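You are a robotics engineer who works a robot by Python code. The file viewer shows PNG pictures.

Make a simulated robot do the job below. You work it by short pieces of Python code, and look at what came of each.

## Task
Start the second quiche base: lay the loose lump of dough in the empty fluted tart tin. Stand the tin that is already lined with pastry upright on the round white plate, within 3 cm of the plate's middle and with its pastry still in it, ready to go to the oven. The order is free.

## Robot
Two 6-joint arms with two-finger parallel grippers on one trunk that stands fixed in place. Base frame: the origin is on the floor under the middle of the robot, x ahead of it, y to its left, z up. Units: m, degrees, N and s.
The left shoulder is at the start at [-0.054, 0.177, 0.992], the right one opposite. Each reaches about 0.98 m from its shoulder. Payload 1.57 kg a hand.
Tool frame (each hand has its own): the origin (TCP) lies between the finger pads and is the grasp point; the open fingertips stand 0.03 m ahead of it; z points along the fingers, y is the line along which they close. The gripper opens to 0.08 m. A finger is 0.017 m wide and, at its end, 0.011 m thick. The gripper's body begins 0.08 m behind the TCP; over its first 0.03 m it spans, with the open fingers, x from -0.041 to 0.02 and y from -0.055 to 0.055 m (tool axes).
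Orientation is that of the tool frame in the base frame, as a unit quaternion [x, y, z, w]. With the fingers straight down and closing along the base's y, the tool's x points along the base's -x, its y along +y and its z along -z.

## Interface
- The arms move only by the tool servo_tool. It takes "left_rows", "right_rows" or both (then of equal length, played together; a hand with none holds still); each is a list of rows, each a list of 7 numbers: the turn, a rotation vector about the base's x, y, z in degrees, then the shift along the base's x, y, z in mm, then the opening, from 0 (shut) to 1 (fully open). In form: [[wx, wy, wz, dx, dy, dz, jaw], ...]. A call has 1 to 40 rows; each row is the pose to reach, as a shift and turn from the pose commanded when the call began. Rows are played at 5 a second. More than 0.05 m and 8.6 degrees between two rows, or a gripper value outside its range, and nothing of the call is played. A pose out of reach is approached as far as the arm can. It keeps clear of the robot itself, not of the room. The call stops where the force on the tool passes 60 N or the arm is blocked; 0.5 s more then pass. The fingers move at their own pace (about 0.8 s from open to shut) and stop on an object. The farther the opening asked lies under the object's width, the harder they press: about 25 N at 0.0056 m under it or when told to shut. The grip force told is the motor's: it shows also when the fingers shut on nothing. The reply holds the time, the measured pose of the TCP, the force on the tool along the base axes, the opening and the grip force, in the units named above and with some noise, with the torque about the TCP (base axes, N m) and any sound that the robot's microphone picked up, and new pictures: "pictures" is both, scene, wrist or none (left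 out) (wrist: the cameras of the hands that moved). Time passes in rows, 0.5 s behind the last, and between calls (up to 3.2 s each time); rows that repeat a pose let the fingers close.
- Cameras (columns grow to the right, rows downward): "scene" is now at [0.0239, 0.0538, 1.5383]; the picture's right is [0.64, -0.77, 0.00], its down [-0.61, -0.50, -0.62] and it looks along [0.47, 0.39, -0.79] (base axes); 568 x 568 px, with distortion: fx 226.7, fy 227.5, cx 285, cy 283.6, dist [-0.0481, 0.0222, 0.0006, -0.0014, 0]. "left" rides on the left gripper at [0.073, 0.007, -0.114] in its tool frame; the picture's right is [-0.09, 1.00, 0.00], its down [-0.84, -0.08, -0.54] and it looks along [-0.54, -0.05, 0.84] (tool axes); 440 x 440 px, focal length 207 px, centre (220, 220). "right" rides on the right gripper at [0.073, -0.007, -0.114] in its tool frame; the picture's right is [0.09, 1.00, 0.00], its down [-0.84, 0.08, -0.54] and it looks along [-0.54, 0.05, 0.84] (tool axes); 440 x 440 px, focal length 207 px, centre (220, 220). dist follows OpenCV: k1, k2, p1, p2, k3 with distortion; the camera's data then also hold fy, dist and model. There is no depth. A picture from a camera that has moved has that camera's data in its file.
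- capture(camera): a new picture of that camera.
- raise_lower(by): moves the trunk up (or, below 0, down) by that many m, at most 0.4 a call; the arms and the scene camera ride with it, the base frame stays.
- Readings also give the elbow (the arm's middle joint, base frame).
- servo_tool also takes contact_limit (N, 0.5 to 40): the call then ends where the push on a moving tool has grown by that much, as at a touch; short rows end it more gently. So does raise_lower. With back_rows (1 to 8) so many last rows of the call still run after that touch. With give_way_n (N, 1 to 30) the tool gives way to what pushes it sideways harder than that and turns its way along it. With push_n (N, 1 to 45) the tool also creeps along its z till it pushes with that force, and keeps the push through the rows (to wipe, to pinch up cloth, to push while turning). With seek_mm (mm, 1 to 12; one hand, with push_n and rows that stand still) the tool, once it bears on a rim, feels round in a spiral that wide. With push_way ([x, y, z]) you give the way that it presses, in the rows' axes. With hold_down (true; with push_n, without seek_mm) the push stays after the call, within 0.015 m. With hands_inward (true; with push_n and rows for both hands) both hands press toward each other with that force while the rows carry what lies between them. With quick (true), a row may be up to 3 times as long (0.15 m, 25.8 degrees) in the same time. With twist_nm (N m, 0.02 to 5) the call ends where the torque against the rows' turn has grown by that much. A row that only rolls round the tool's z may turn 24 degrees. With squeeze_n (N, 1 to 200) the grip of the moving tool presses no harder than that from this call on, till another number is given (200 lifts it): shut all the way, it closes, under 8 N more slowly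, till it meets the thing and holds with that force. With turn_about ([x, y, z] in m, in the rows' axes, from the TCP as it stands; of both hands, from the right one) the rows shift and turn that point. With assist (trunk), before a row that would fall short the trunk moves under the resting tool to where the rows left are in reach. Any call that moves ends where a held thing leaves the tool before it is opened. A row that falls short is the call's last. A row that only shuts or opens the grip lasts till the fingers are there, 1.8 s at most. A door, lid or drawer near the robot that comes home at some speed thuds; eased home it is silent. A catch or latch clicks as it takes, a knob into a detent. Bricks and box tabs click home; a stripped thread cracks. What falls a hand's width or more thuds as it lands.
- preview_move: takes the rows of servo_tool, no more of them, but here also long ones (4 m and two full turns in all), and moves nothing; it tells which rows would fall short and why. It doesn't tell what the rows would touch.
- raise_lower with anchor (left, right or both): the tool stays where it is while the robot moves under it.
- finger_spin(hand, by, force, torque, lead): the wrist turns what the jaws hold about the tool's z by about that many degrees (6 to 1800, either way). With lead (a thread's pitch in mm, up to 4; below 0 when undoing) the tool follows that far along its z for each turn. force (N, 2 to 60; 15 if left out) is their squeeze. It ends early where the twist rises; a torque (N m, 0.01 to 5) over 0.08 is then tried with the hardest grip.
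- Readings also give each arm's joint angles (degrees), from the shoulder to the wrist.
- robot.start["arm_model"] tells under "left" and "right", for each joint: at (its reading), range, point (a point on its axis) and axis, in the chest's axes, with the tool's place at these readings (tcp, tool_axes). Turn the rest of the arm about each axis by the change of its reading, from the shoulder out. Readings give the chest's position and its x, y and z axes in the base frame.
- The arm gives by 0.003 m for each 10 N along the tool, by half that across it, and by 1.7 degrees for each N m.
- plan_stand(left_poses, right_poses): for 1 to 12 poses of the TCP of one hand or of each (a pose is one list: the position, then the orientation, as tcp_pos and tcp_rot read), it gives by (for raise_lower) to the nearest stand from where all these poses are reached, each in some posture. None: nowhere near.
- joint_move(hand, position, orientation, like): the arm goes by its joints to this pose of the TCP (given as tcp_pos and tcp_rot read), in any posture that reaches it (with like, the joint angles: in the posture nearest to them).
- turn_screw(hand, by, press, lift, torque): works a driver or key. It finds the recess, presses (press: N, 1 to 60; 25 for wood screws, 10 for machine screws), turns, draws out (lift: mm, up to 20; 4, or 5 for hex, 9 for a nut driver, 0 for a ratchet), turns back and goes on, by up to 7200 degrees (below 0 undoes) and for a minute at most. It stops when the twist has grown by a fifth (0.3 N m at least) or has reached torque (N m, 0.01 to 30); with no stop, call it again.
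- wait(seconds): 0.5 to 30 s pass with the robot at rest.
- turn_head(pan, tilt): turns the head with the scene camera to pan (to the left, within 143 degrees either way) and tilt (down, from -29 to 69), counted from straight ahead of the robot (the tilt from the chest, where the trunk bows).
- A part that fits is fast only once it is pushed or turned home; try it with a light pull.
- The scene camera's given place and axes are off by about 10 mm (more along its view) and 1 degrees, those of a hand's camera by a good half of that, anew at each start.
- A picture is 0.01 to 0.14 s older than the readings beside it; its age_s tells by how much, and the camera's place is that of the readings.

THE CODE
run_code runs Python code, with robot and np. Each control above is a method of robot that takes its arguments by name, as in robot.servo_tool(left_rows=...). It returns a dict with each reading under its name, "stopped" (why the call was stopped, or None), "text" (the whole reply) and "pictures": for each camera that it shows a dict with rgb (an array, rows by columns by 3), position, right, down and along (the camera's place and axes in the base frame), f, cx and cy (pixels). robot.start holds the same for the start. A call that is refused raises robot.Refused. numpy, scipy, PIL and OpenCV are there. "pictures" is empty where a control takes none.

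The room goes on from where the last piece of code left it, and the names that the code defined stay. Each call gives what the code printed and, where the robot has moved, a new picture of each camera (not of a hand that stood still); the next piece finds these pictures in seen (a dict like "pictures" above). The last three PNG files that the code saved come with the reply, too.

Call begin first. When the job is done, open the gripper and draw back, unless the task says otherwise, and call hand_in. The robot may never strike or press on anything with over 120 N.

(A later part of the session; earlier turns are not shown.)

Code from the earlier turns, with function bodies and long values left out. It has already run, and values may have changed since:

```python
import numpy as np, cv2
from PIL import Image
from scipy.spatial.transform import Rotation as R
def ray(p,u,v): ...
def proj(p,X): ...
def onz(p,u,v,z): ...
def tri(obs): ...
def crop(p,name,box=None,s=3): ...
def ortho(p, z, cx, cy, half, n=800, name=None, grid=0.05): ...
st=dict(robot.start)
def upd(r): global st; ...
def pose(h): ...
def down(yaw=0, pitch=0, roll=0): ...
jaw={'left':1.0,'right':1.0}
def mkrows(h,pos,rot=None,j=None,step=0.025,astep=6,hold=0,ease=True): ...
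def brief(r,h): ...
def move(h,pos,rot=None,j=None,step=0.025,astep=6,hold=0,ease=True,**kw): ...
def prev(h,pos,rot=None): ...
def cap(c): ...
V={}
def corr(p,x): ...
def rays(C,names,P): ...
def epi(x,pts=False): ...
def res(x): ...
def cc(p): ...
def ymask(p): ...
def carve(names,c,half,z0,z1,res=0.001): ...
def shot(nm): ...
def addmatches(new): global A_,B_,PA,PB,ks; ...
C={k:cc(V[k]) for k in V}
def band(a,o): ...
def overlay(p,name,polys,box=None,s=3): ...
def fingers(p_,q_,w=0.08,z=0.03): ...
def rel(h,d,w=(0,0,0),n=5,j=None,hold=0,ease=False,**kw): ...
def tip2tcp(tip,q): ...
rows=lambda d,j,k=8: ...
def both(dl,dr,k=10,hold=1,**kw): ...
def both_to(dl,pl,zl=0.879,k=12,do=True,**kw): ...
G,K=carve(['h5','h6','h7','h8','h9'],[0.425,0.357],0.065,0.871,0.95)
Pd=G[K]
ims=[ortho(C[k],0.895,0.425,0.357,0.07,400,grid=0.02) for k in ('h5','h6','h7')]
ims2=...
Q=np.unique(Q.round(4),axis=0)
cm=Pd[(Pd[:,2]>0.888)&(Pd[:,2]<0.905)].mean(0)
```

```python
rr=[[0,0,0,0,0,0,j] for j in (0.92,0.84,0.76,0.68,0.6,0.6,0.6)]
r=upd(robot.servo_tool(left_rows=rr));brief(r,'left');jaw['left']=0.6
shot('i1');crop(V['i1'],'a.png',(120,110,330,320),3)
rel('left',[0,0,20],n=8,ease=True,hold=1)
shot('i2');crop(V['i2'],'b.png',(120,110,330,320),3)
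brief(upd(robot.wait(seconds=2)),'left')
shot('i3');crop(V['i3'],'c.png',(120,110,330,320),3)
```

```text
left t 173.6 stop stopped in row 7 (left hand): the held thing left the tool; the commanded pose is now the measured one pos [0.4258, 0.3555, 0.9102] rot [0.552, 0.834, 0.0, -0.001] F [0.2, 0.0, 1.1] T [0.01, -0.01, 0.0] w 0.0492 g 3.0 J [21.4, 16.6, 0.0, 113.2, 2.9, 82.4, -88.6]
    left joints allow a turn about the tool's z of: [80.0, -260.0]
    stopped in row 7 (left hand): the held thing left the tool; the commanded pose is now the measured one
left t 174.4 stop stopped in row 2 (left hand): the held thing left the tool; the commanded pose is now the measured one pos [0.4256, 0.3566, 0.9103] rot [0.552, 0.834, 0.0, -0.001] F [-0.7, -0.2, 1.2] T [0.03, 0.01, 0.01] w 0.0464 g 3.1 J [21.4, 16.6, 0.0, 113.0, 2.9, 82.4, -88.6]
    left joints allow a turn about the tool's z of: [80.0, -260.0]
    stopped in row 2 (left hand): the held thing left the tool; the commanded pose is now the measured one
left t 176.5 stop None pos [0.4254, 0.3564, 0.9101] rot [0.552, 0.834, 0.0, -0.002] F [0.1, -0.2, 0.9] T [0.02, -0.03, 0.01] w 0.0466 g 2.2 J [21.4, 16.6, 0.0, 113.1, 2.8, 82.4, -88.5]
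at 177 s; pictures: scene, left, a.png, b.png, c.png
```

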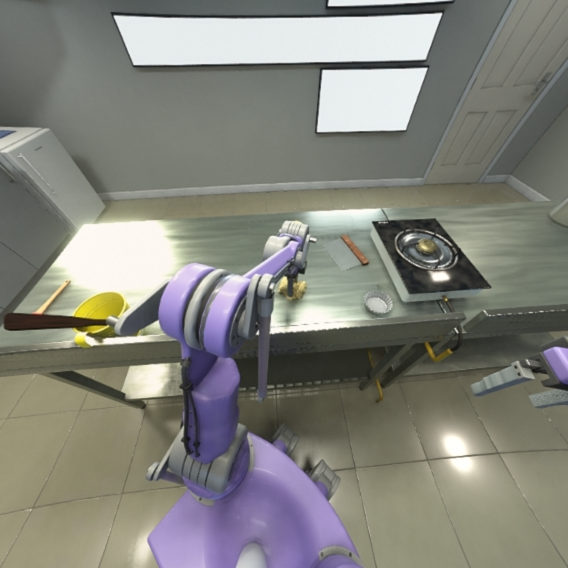

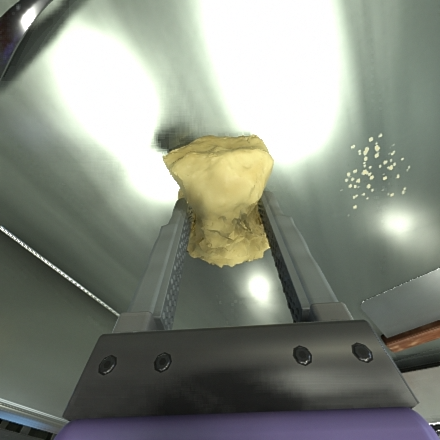

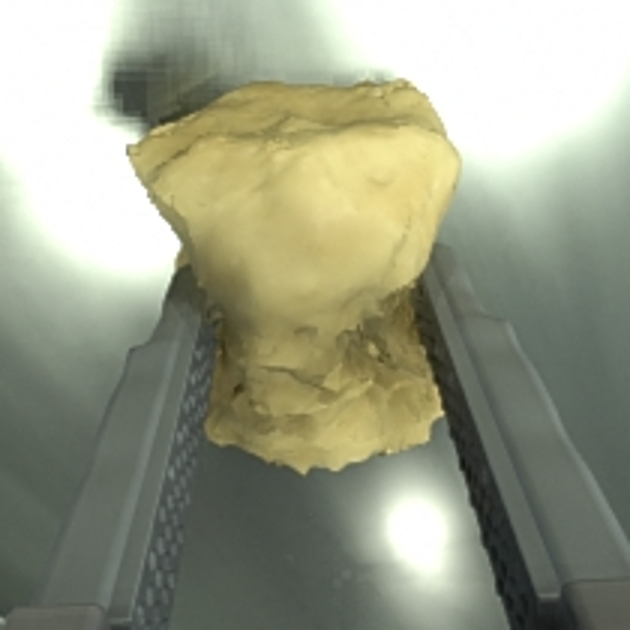

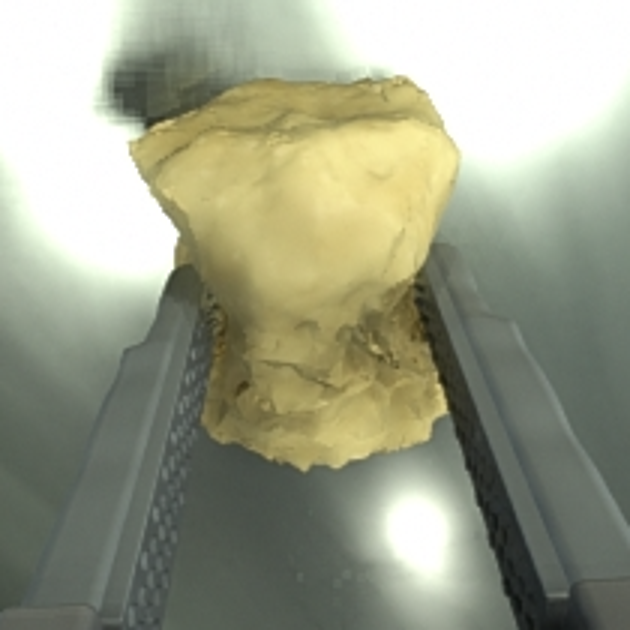

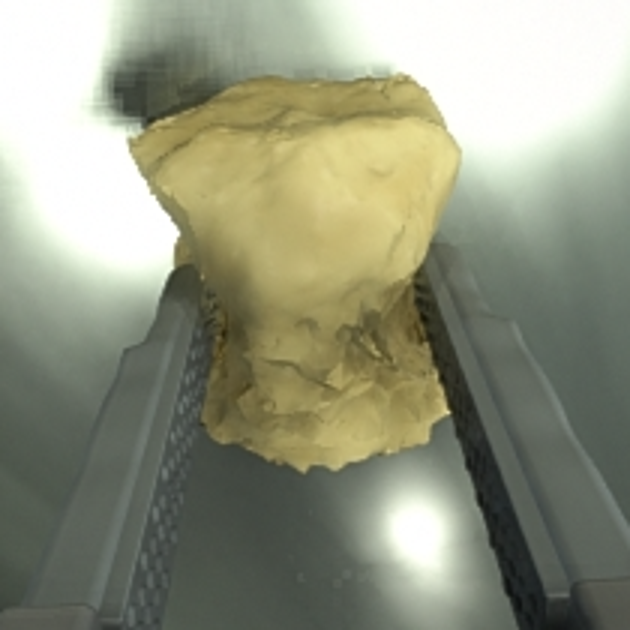

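```python
rel('left',[0,0,20],n=8,ease=True,hold=1)
shot('i2');crop(V['i2'],'a.png',(120,110,330,320),3)
brief(upd(robot.wait(seconds=2)),'left')
shot('i3');crop(V['i3'],'b.png',(120,110,330,320),3)
```

```text
left t 178.5 stop None pos [0.426, 0.3559, 0.9302] rot [0.552, 0.834, 0.0, -0.002] F [-0.9, 0.1, 0.2] T [0.03, -0.04, 0.0] w 0.0483 g 0.1 J [21.5, 15.1, 0.0, 109.6, 2.8, 82.5, -88.7]
    left joints allow a turn about the tool's z of: [80.0, -260.0]
left t 180.5 stop None pos [0.426, 0.3559, 0.9301] rot [0.552, 0.834, 0.0, -0.002] F [0.4, -0.3, 0.1] T [0.0, -0.02, 0.03] w 0.0483 g 0.0 J [21.5, 15.1, 0.0, 109.6, 2.8, 82.5, -88.7]
at 181 s; pictures: scene, left, a.png, b.png
```

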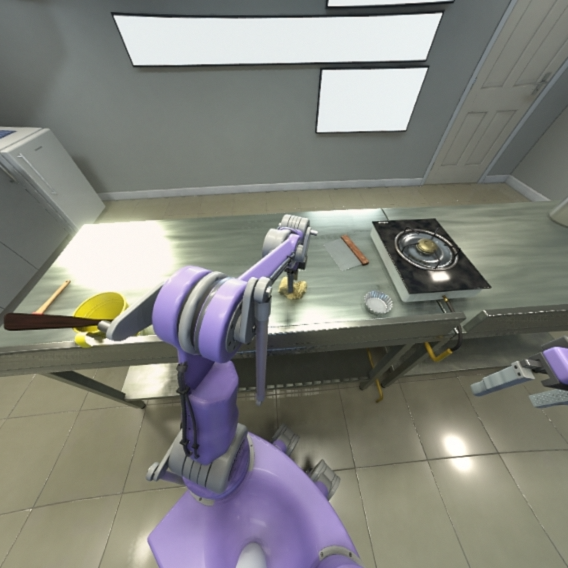

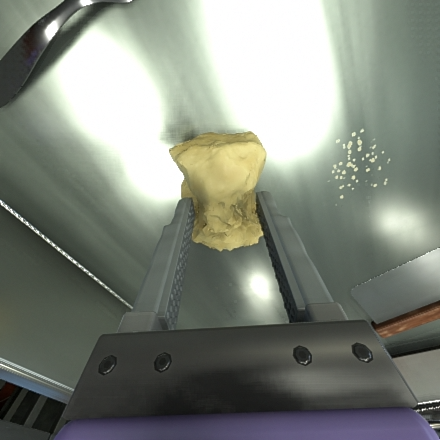

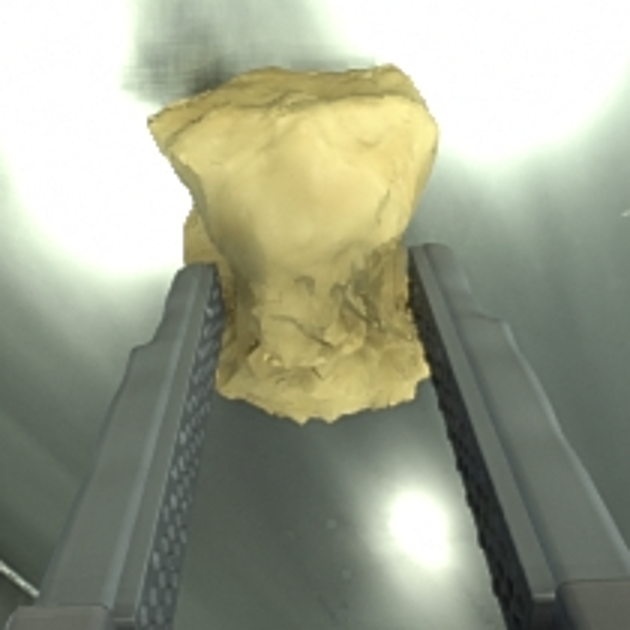

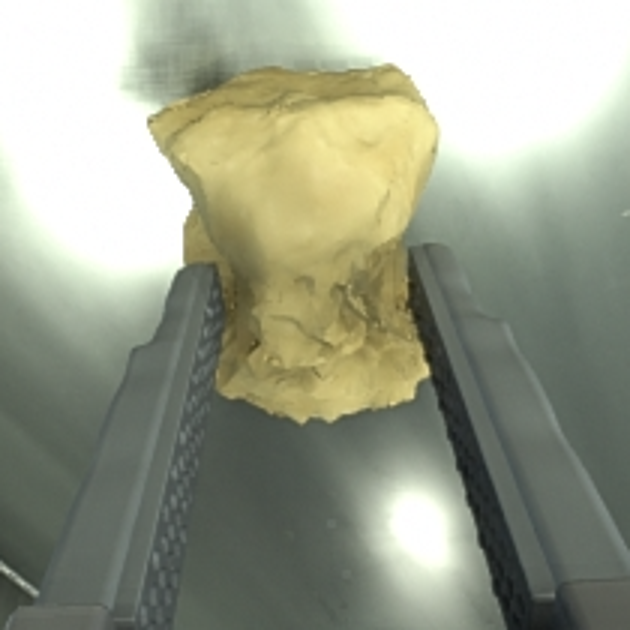

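```python
rel('left',[0,0,0],n=4,j=1.0)
move('left',[0.44,0.33,0.99],down(-67),hold=2);shot('j0')
move('left',[0.425,0.357,0.99],down(23),hold=2,astep=8);shot('j1')
move('left',[0.425,0.357,0.99],down(113),hold=2,astep=8);shot('j2')
ims=[ortho(C[k],0.895,0.425,0.357,0.07,400,grid=0.02) for k in ('j0','j1','j2')]
Image.fromarray(np.hstack(ims)).save('a.png')
def flat(yaw,p): return R.from_euler('z',yaw,degrees=True)*R.from_euler('y',-p,degrees=True)*down(180)
for tgp,q in (([0.425,0.357,0.97],flat(-70,60)),([0.425,0.357,0.897],flat(-70,60)),([0.565,0.088,0.95],flat(-55,60)),([0.565,0.088,0.91],flat(-55,60))): prev('left',tgp,q)
print('fork',[tri([(C['d1'],*a),(C['d3'],*b)]) for a,b in (((318.2,138.2),(304.3,195.7)),((332.3,125.2),(318.3,197.2)),((211.7,5),(380.5,22)))])
```

```text
left t 181.9 stop None pos [0.426, 0.3559, 0.9301] rot [0.552, 0.834, 0.0, -0.002] F [-0.6, -0.5, -0.4] T [-0.01, -0.03, 0.02] w 0.0801 g 0.1 J [21.5, 15.1, 0.0, 109.6, 2.8, 82.5, -88.7]
    left joints allow a turn about the tool's z of: [80.0, -260.0]
left t 183.4 stop None pos [0.4417, 0.3291, 0.9896] rot [0.552, 0.834, 0.0, 0.002] F [-0.8, 0.7, -0.6] T [-0.03, 0.01, -0.04] w 0.0801 g 0.0 J [18.5, 12.0, 0.0, 99.2, 2.8, 82.2, -85.6]
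    left joints allow a turn about the tool's z of: [80.0, -250.0]
left t 187.3 stop None pos [0.4238, 0.3579, 0.9905] rot [-0.201, 0.98, 0.0, 0.0] F [0.2, -1.1, 0.0] T [-0.01, 0.01, -0.01] w 0.0801 g 0.1 J [22.4, 11.2, 0.0, 99.6, 3.2, 82.6, 0.5]
    left joints allow a turn about the tool's z of: [170.0, -170.0]
left t 191.2 stop None pos [0.4242, 0.3562, 0.9895] rot [0.833, -0.554, 0.0, 0.001] F [0.0, 0.1, -0.6] T [-0.02, 0.03, 0.0] w 0.0801 g 0.0 J [22.1, 11.2, 0.0, 99.6, 3.2, 82.6, 90.4]
    left joints allow a turn about the tool's z of: [260.0, -80.0]
every row is in reach
every row is in reach
every row is in reach
every row is in reach
fork [(array([0.36683739, 0.48918998, 0.88643658]), [0.0001, 0.0001]), (array([0.35309002, 0.50181874, 0.8874961 ]), [0.0006, 0.0006]), (array([0.23792406, 0.37353391, 0.86635303]), [0.0014, 0.0014])]
at 191 s; pictures: scene, left, a.png
```

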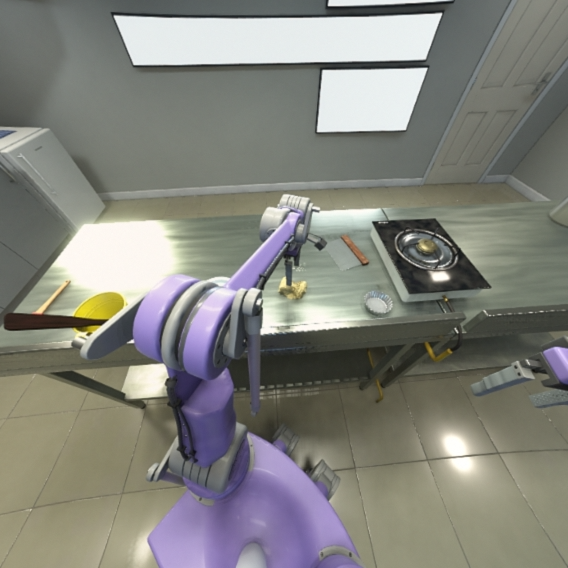

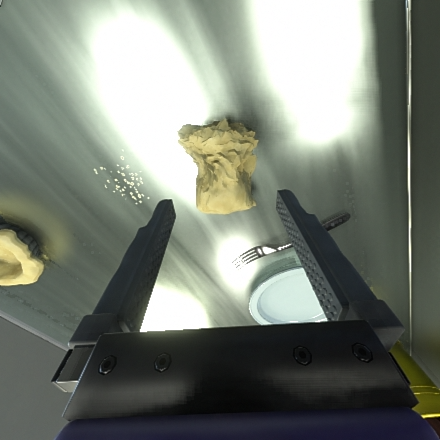

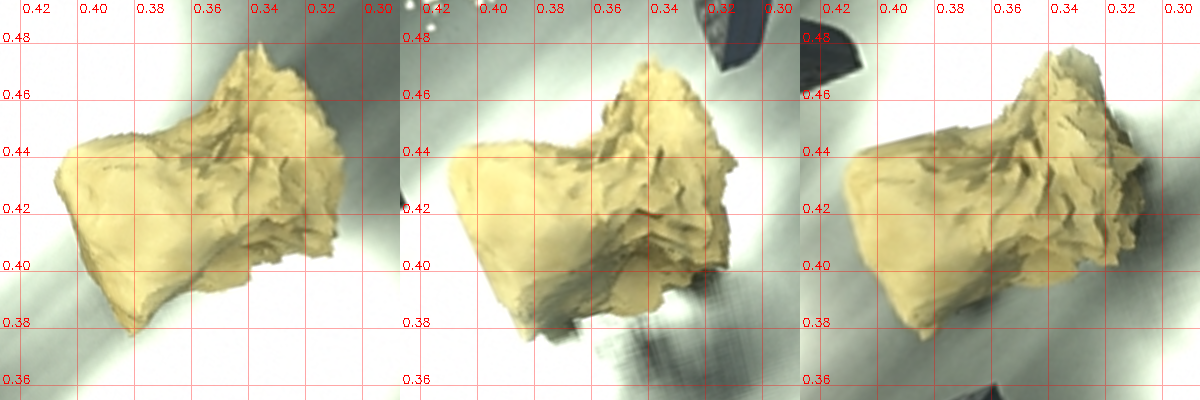

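```python
qg=flat(-67,66)
prev('left',[0.4306,0.3475,0.99],qg)
move('left',[0.4306,0.3475,0.99],qg,astep=6)
move('left',[0.4306,0.3475,0.945],qg,hold=2,step=0.012)
shot('k0');crop(V['k0'],'a.png',(120,110,330,320),4)
crop(cap('scene'),'b.png',(180,210,350,340),6)
```

```text
every row is in reach
left t 194.9 stop None pos [0.4305, 0.3476, 0.9904] rot [0.701, -0.462, 0.453, 0.299] F [-0.1, -0.1, 0.5] T [0.0, -0.01, 0.0] w 0.0801 g 0.0 J [42.5, 26.8, 0.0, 120.6, 68.4, 105.2, 76.2]
    left joints allow a turn about the tool's z of: [240.0, -90.0]
left t 196.6 stop None pos [0.4299, 0.3494, 0.9437] rot [0.699, -0.461, 0.457, 0.3] F [0.2, -0.3, 0.1] T [-0.02, 0.03, 0.02] w 0.0801 g 0.1 J [42.2, 32.0, 0.0, 127.5, 69.0, 105.0, 76.3]
    left joints allow a turn about the tool's z of: [240.0, -90.0]
at 197 s; pictures: scene, left, a.png, b.png
```

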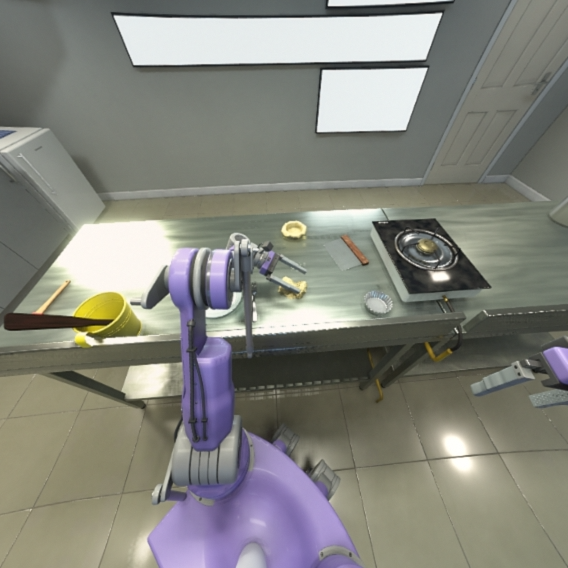

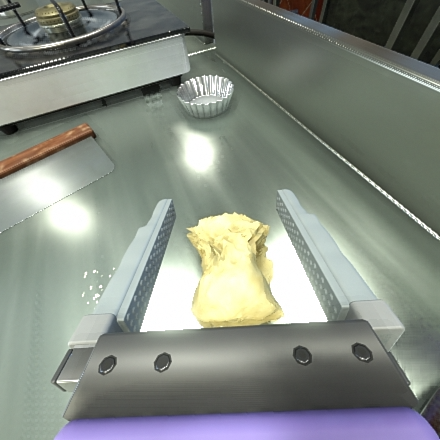

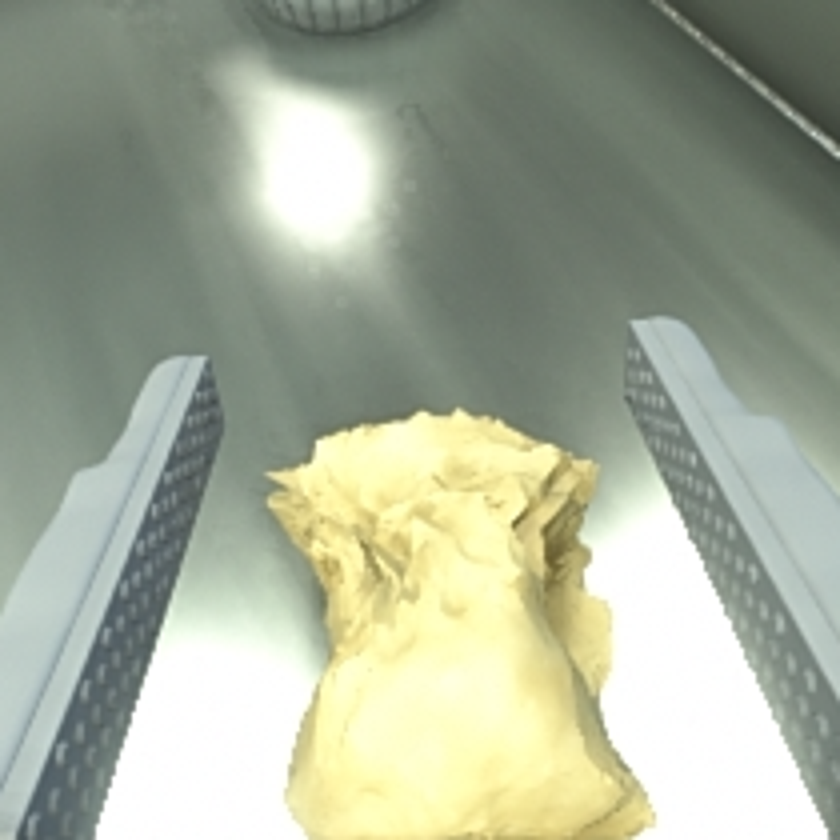

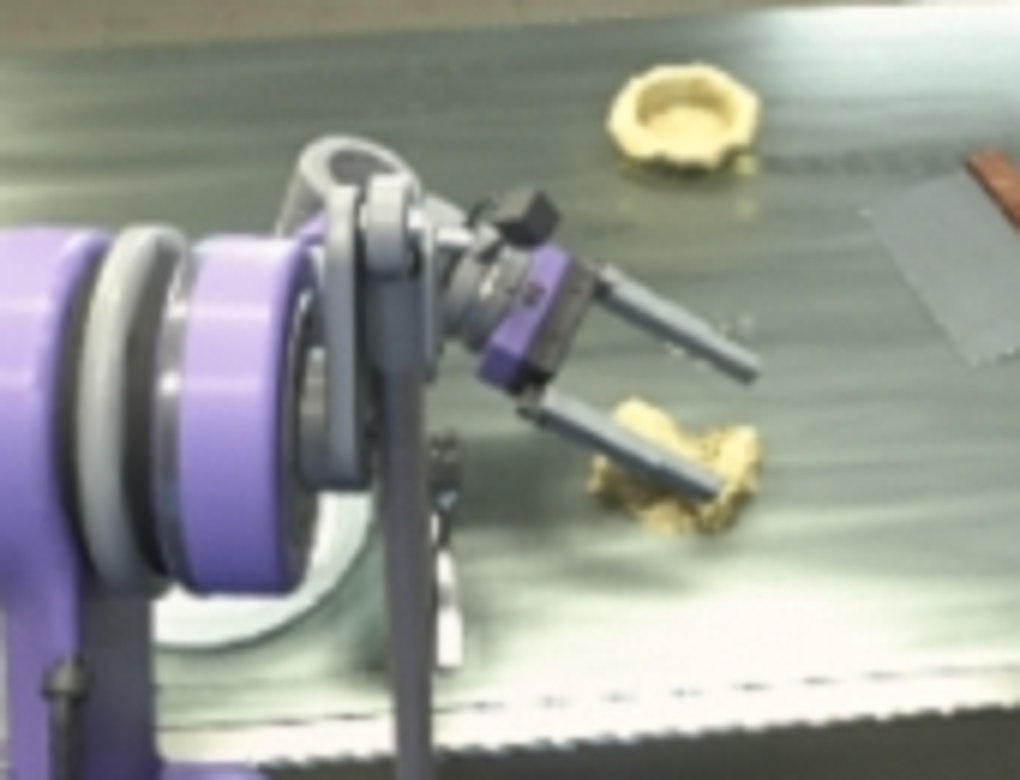

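```python
crop(V['k0'],'a.png',(180,0,440,260),3.5)
crop(V['d7'],'b.png',(0,240,440,400),2.5)
def plane(p,a,b):
    o,d1=ray(p,*a);_,d2=ray(p,*b);nn_=np.cross(d1,d2);nn_/=np.linalg.norm(nn_);return nn_,nn_@o
def line(obs):
    N=np.array([plane(*o)[0] for o in obs]);b=np.array([plane(*o)[1] for o in obs])
    d=np.linalg.svd(N)[2][-1];X=np.linalg.lstsq(np.vstack([N,d]),np.r_[b,d@[0.3,0.25,0.9]],rcond=None)[0];return X.round(4),d.round(3),(N@X-b).round(4)
print('foot',line([(C['d7'],(10,284),(400,284)),(C['e1'],(105,0),(172,200)),(C['k0'],(250,83),(438,246))]))
print('top',line([(C['d7'],(10,348),(430,347)),(C['e1'],(31,0),(120,218)),(C['e2'],(180,0),(5,225))]))
print(st['left_elbow'],st['chest position'])
```

```text
foot (array([0.2844, 0.2345, 0.8777]), array([ 0.701, -0.713,  0.005]), array([-0.0032, -0.0004, -0.0036]))
top (array([0.2817, 0.2333, 0.9757]), array([ 0.677, -0.736,  0.007]), array([-0.0019,  0.0051, -0.0037]))
[0.1207, 0.297, 1.2617] [-0.0839, 0.0004, 0.9958]
at 197 s; pictures: a.png, b.png
```

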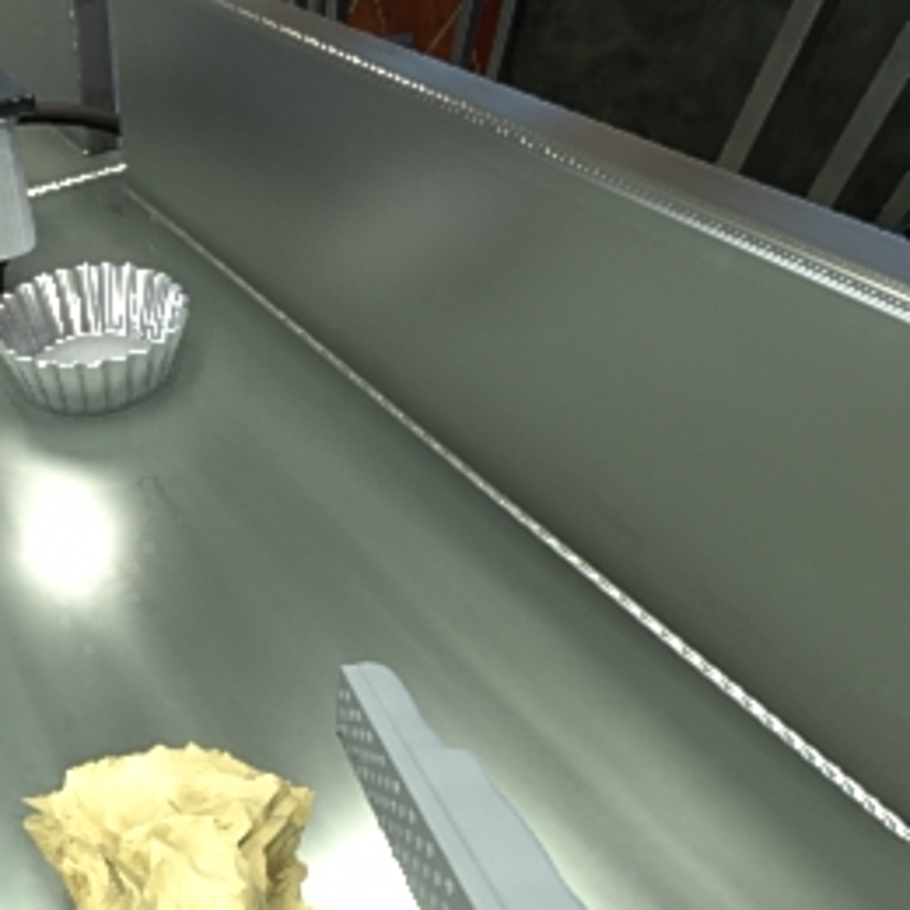

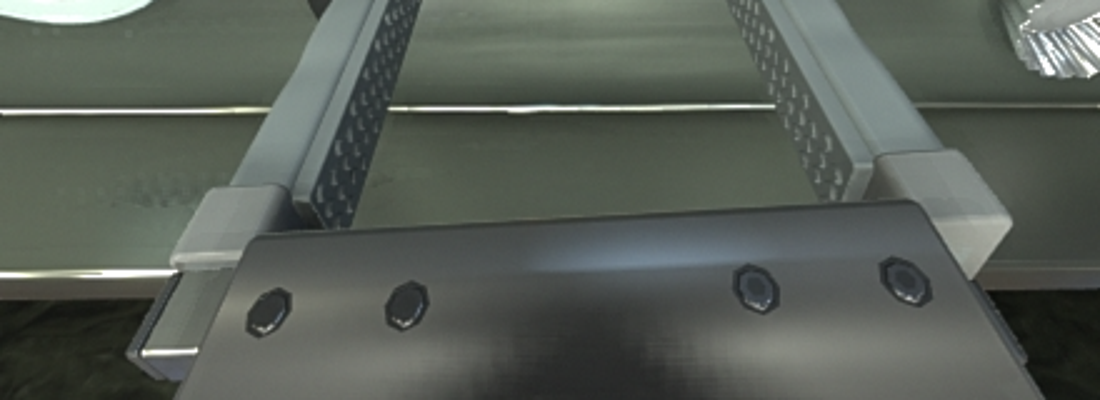

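```python
move('left',[0.4306,0.3475,0.8955],qg,step=0.004,ease=False,contact_limit=4)
shot('k1');crop(V['k1'],'a.png',(110,130,340,340),4)
crop(cap('scene'),'b.png',(180,210,350,340),6)
```

```text
left t 199.6 stop None pos [0.4322, 0.3463, 0.8964] rot [0.698, -0.465, 0.453, 0.302] F [-0.6, -1.1, -1.1] T [0.02, 0.01, -0.01] w 0.0801 g 0.1 J [41.2, 37.8, 0.0, 133.8, 68.5, 104.4, 76.4]
    left joints allow a turn about the tool's z of: [240.0, -90.0]
at 200 s; pictures: scene, left, a.png, b.png
```

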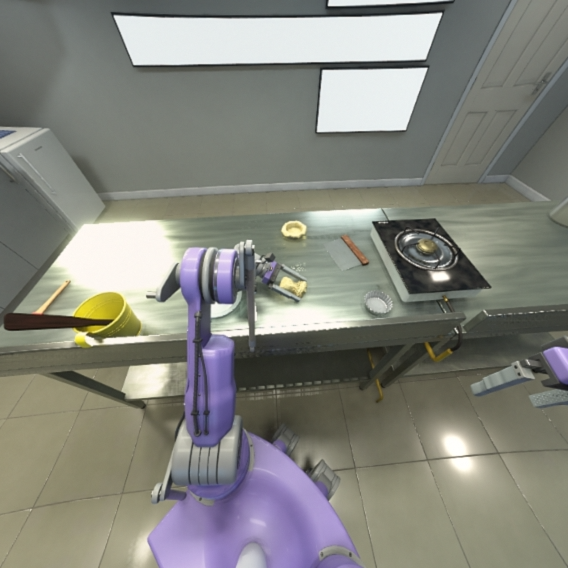

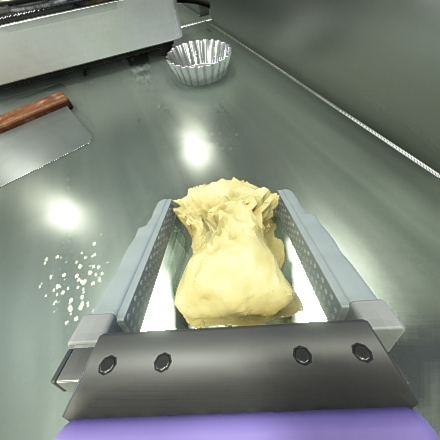

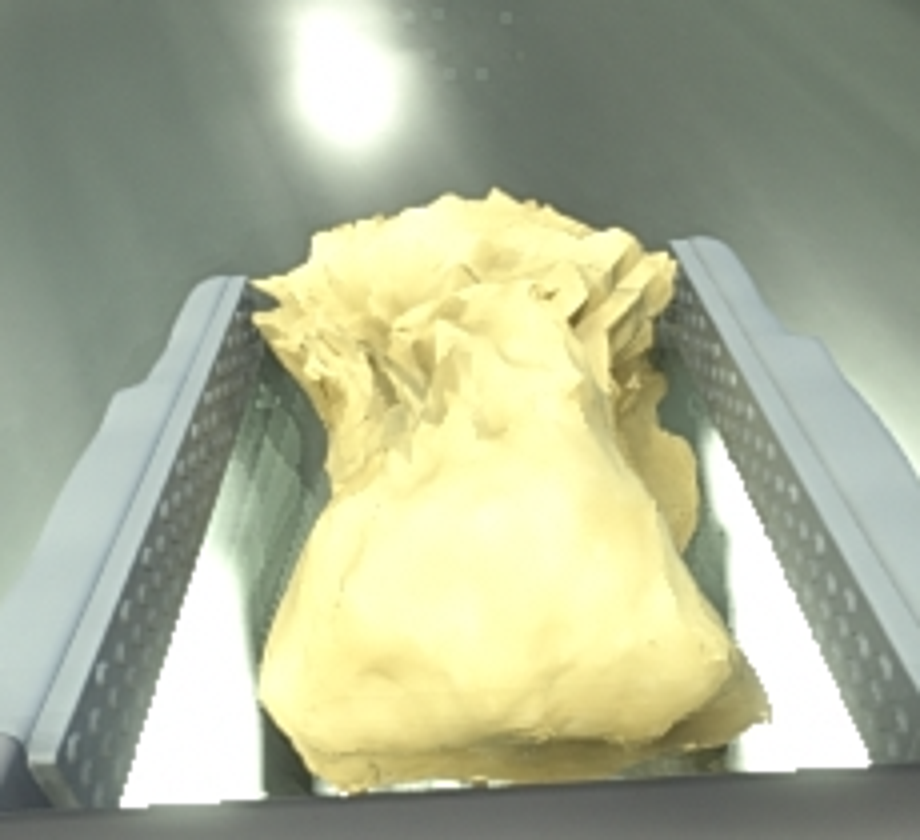

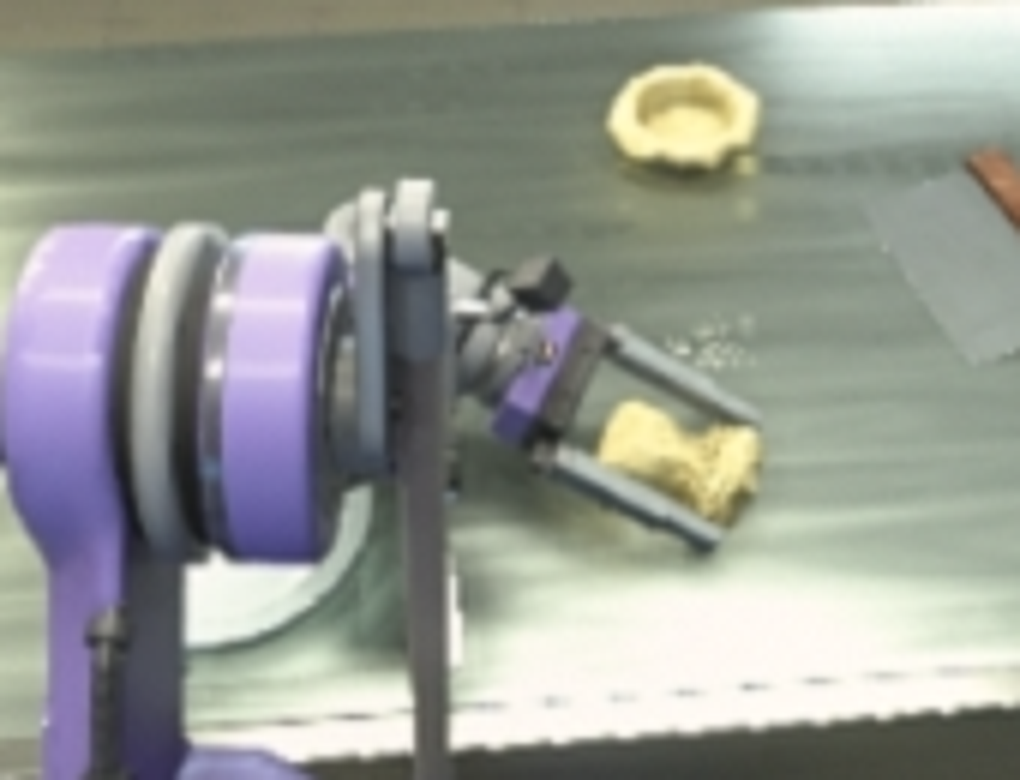

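```python
rel('left',[0,0,-1.5],n=1)
rr=[[0,0,0,0,0,0,j] for j in (0.58,0.58,0.58,0.58)]
r=upd(robot.servo_tool(left_rows=rr));brief(r,'left');jaw['left']=0.58
shot('k2');crop(V['k2'],'a.png',(110,130,340,340),4)
```

```text
left t 200.0 stop None pos [0.432, 0.346, 0.895] rot [0.698, -0.465, 0.453, 0.302] F [0.4, -0.2, 0.5] T [-0.02, -0.02, -0.03] w 0.0801 g 0.0 J [41.2, 37.9, 0.0, 134.0, 68.5, 104.4, 76.4]
    left joints allow a turn about the tool's z of: [240.0, -90.0]
left t 202.3 stop stopped in row 2 (left hand): the held thing left the tool; the commanded pose is now the measured one pos [0.4319, 0.3455, 0.8954] rot [0.699, -0.464, 0.453, 0.301] F [-0.5, -0.2, 0.5] T [0.01, -0.01, 0.01] w 0.0462 g 0.9 J [41.2, 37.8, 0.0, 134.0, 68.6, 104.3, 76.4]
    left joints allow a turn about the tool's z of: [240.0, -90.0]
    stopped in row 2 (left hand): the held thing left the tool; the commanded pose is now the measured one
at 202 s; pictures: scene, left, a.png
```

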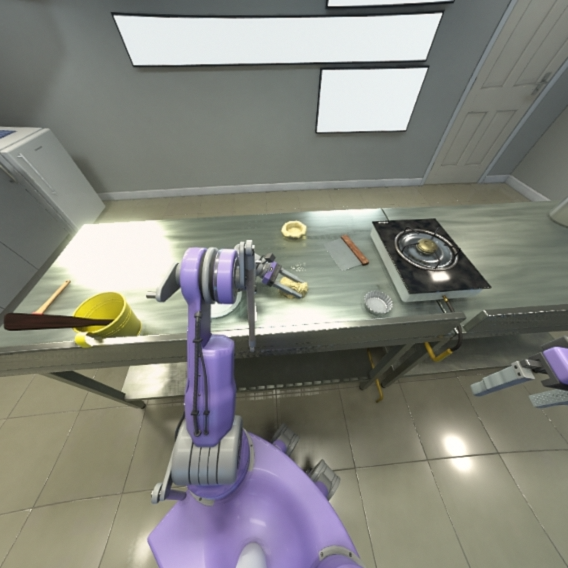

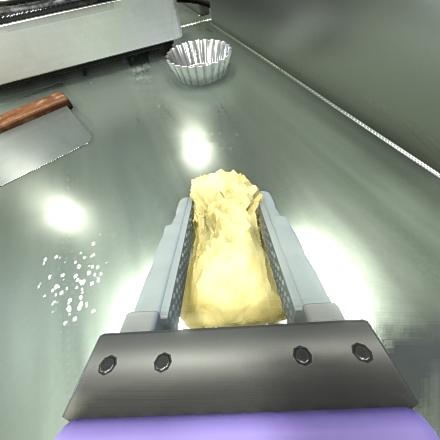

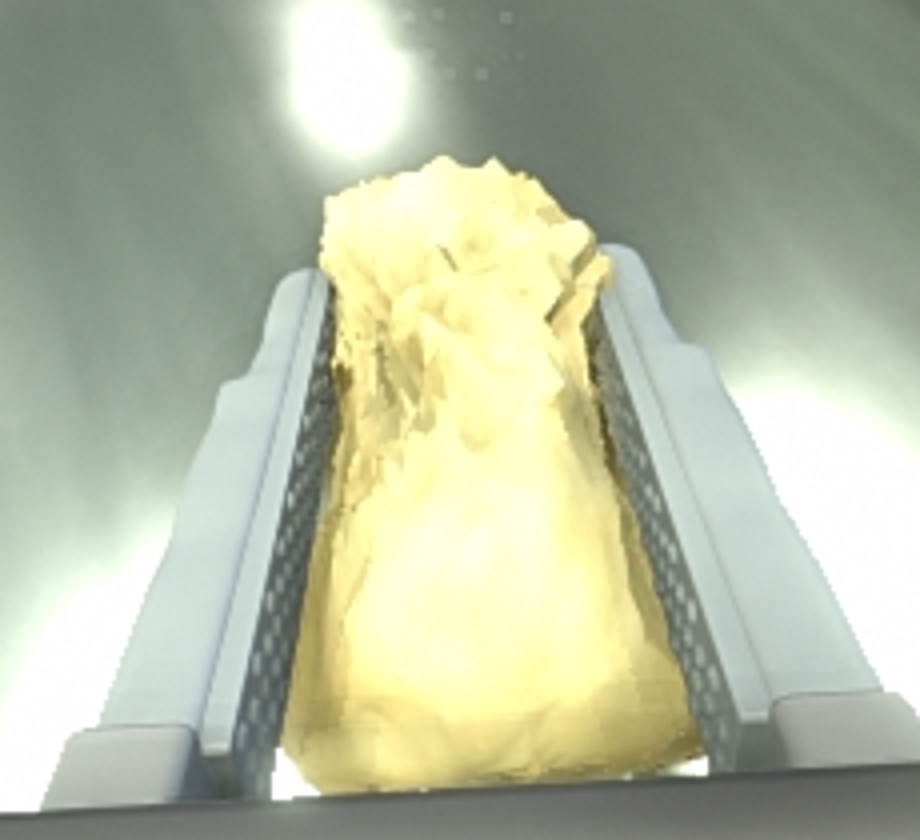

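```python
r=upd(robot.servo_tool(left_rows=[[0,0,0,0,0,0,0.48]]*2));brief(r,'left');jaw['left']=0.48
shot('k3');crop(V['k3'],'a.png',(110,130,340,340),3)
rel('left',[0,0,15],n=6,ease=True)
shot('k4');crop(V['k4'],'b.png',(110,130,340,340),3)
brief(upd(robot.wait(seconds=2)),'left')
shot('k5');crop(V['k5'],'c.png',(110,130,340,340),3)
```

```text
left t 203.6 stop stopped in row 2 (left hand): the held thing left the tool; the commanded pose is now the measured one pos [0.4313, 0.3461, 0.8968] rot [0.699, -0.465, 0.452, 0.301] F [0.2, 0.9, -0.1] T [0.0, -0.01, -0.01] w 0.0417 g 0.5 J [41.2, 37.6, 0.0, 133.9, 68.5, 104.3, 76.4]
    left joints allow a turn about the tool's z of: [240.0, -90.0]
    stopped in row 2 (left hand): the held thing left the tool; the commanded pose is now the measured one
left t 205.5 stop None pos [0.4311, 0.346, 0.9124] rot [0.699, -0.465, 0.452, 0.3] F [0.5, 0.0, -0.2] T [0.0, -0.01, 0.0] w 0.0384 g 0.0 J [41.4, 35.5, 0.0, 131.9, 68.4, 104.4, 76.3]
    left joints allow a turn about the tool's z of: [240.0, -90.0]
left t 207.5 stop None pos [0.4311, 0.3459, 0.9124] rot [0.699, -0.465, 0.452, 0.3] F [0.1, -1.0, 0.8] T [-0.02, 0.02, -0.03] w 0.0384 g 0.1 J [41.4, 35.5, 0.0, 131.9, 68.4, 104.4, 76.3]
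at 208 s; pictures: scene, left, a.png, b.png, c.png
```

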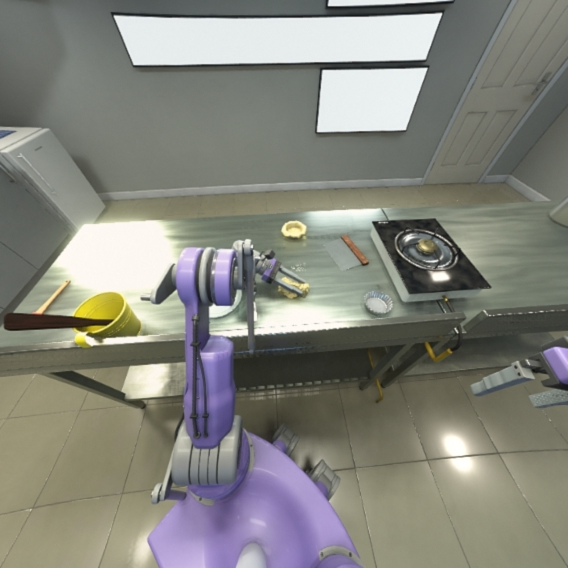

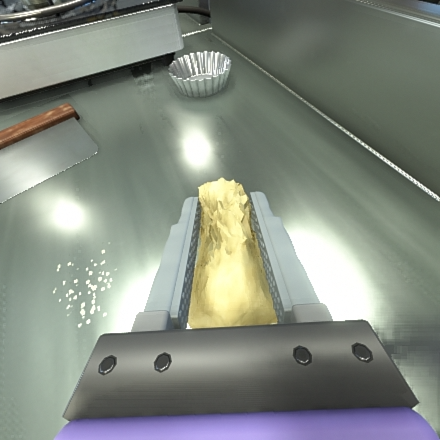

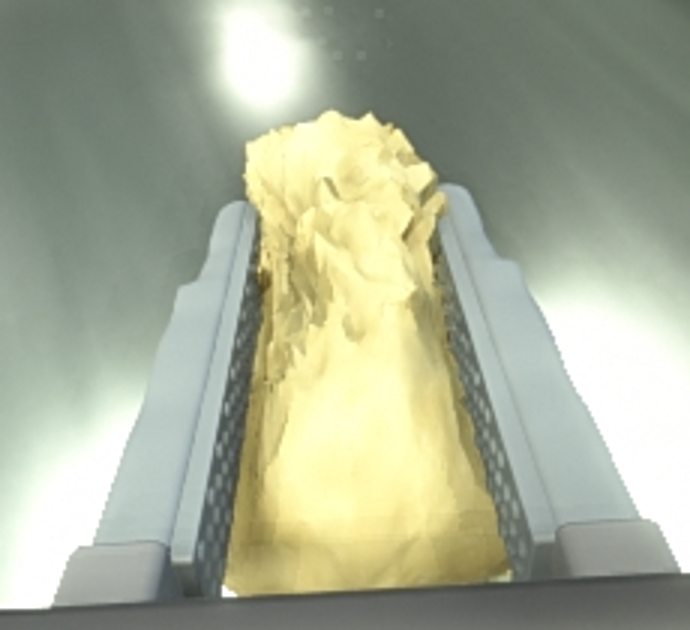

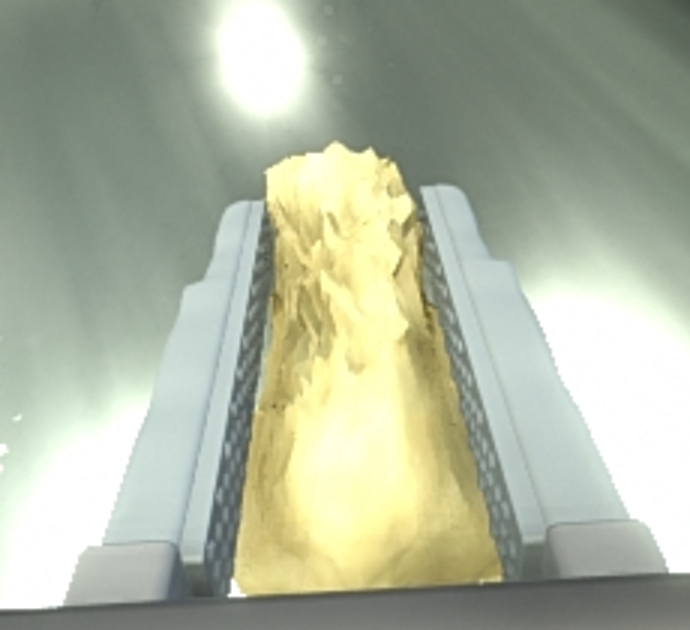

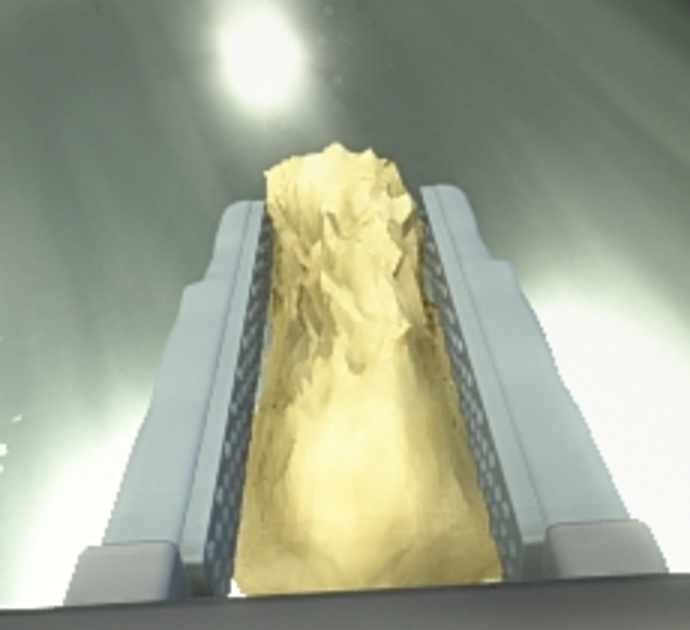

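```python
rel('left',[0,0,0],n=3,j=0.9)
rel('left',[0,0,90],n=9,ease=True,j=1.0)
move('left',[0.425,0.357,1.0],down(113),hold=2);shot('m0')
move('left',[0.45,0.35,0.99],down(170),hold=2);shot('m1')
q=down(170,28)
prev('left',[0.505,0.345,0.96],q);prev('left',[0.505,0.345,0.915],q)
move('left',[0.505,0.345,0.96],q)
move('left',[0.505,0.345,0.915],q,step=0.01,hold=2);shot('m2')
crop(V['m2'],'a.png',(110,130,340,300),4)
ims=[ortho(C[k],0.89,0.425,0.357,0.08,500,grid=0.02) for k in ('m0','m1')]
Image.fromarray(np.hstack(ims)).save('b.png')
```

```text
left t 208.7 stop None pos [0.4311, 0.3459, 0.9124] rot [0.699, -0.465, 0.452, 0.3] F [-1.2, 0.2, 0.3] T [0.02, 0.0, 0.02] w 0.0723 g 0.1 J [41.4, 35.5, 0.0, 131.9, 68.4, 104.4, 76.3]
    left joints allow a turn about the tool's z of: [240.0, -90.0]
left t 210.8 stop None pos [0.4316, 0.345, 1.0008] rot [0.7, -0.465, 0.452, 0.3] F [0.3, -0.4, -0.3] T [0.02, 0.0, 0.03] w 0.0799 g 0.0 J [42.2, 25.7, 0.0, 118.9, 68.3, 105.2, 76.0]
    left joints allow a turn about the tool's z of: [240.0, -90.0]
left t 214.7 stop None pos [0.425, 0.3587, 0.9992] rot [0.834, -0.552, 0.003, 0.0] F [-0.7, 0.6, -0.1] T [0.0, 0.0, -0.02] w 0.0799 g 0.1 J [22.5, 10.6, 0.0, 98.0, 3.4, 82.3, 90.2]
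    left joints allow a turn about the tool's z of: [260.0, -80.0]
left t 218.2 stop None pos [0.4516, 0.3481, 0.9918] rot [0.996, -0.088, -0.002, 0.002] F [-0.3, -0.2, -0.7] T [-0.01, 0.01, 0.0] w 0.0799 g 0.0 J [20.2, 14.7, 0.0, 98.0, 2.9, 82.6, 149.5]
    left joints allow a turn about the tool's z of: [320.0, -20.0]
every row is in reach
every row is in reach
left t 220.1 stop None pos [0.5037, 0.3449, 0.9618] rot [0.967, -0.084, -0.239, -0.021] F [-0.2, 0.7, 0.1] T [-0.01, 0.04, -0.02] w 0.0799 g 0.1 J [13.5, 41.9, 0.0, 89.9, -9.4, 107.4, 155.4]
    left joints allow a turn about the tool's z of: [320.0, -10.0]
left t 222.1 stop None pos [0.5038, 0.3448, 0.9129] rot [0.966, -0.085, -0.242, -0.022] F [0.6, -0.8, 0.5] T [0.02, -0.01, 0.03] w 0.0799 g 0.1 J [13.3, 44.4, 0.0, 97.1, -9.5, 107.8, 155.6]
    left joints allow a turn about the tool's z of: [320.0, -10.0]
at 222 s; pictures: scene, left, a.png, b.png
```

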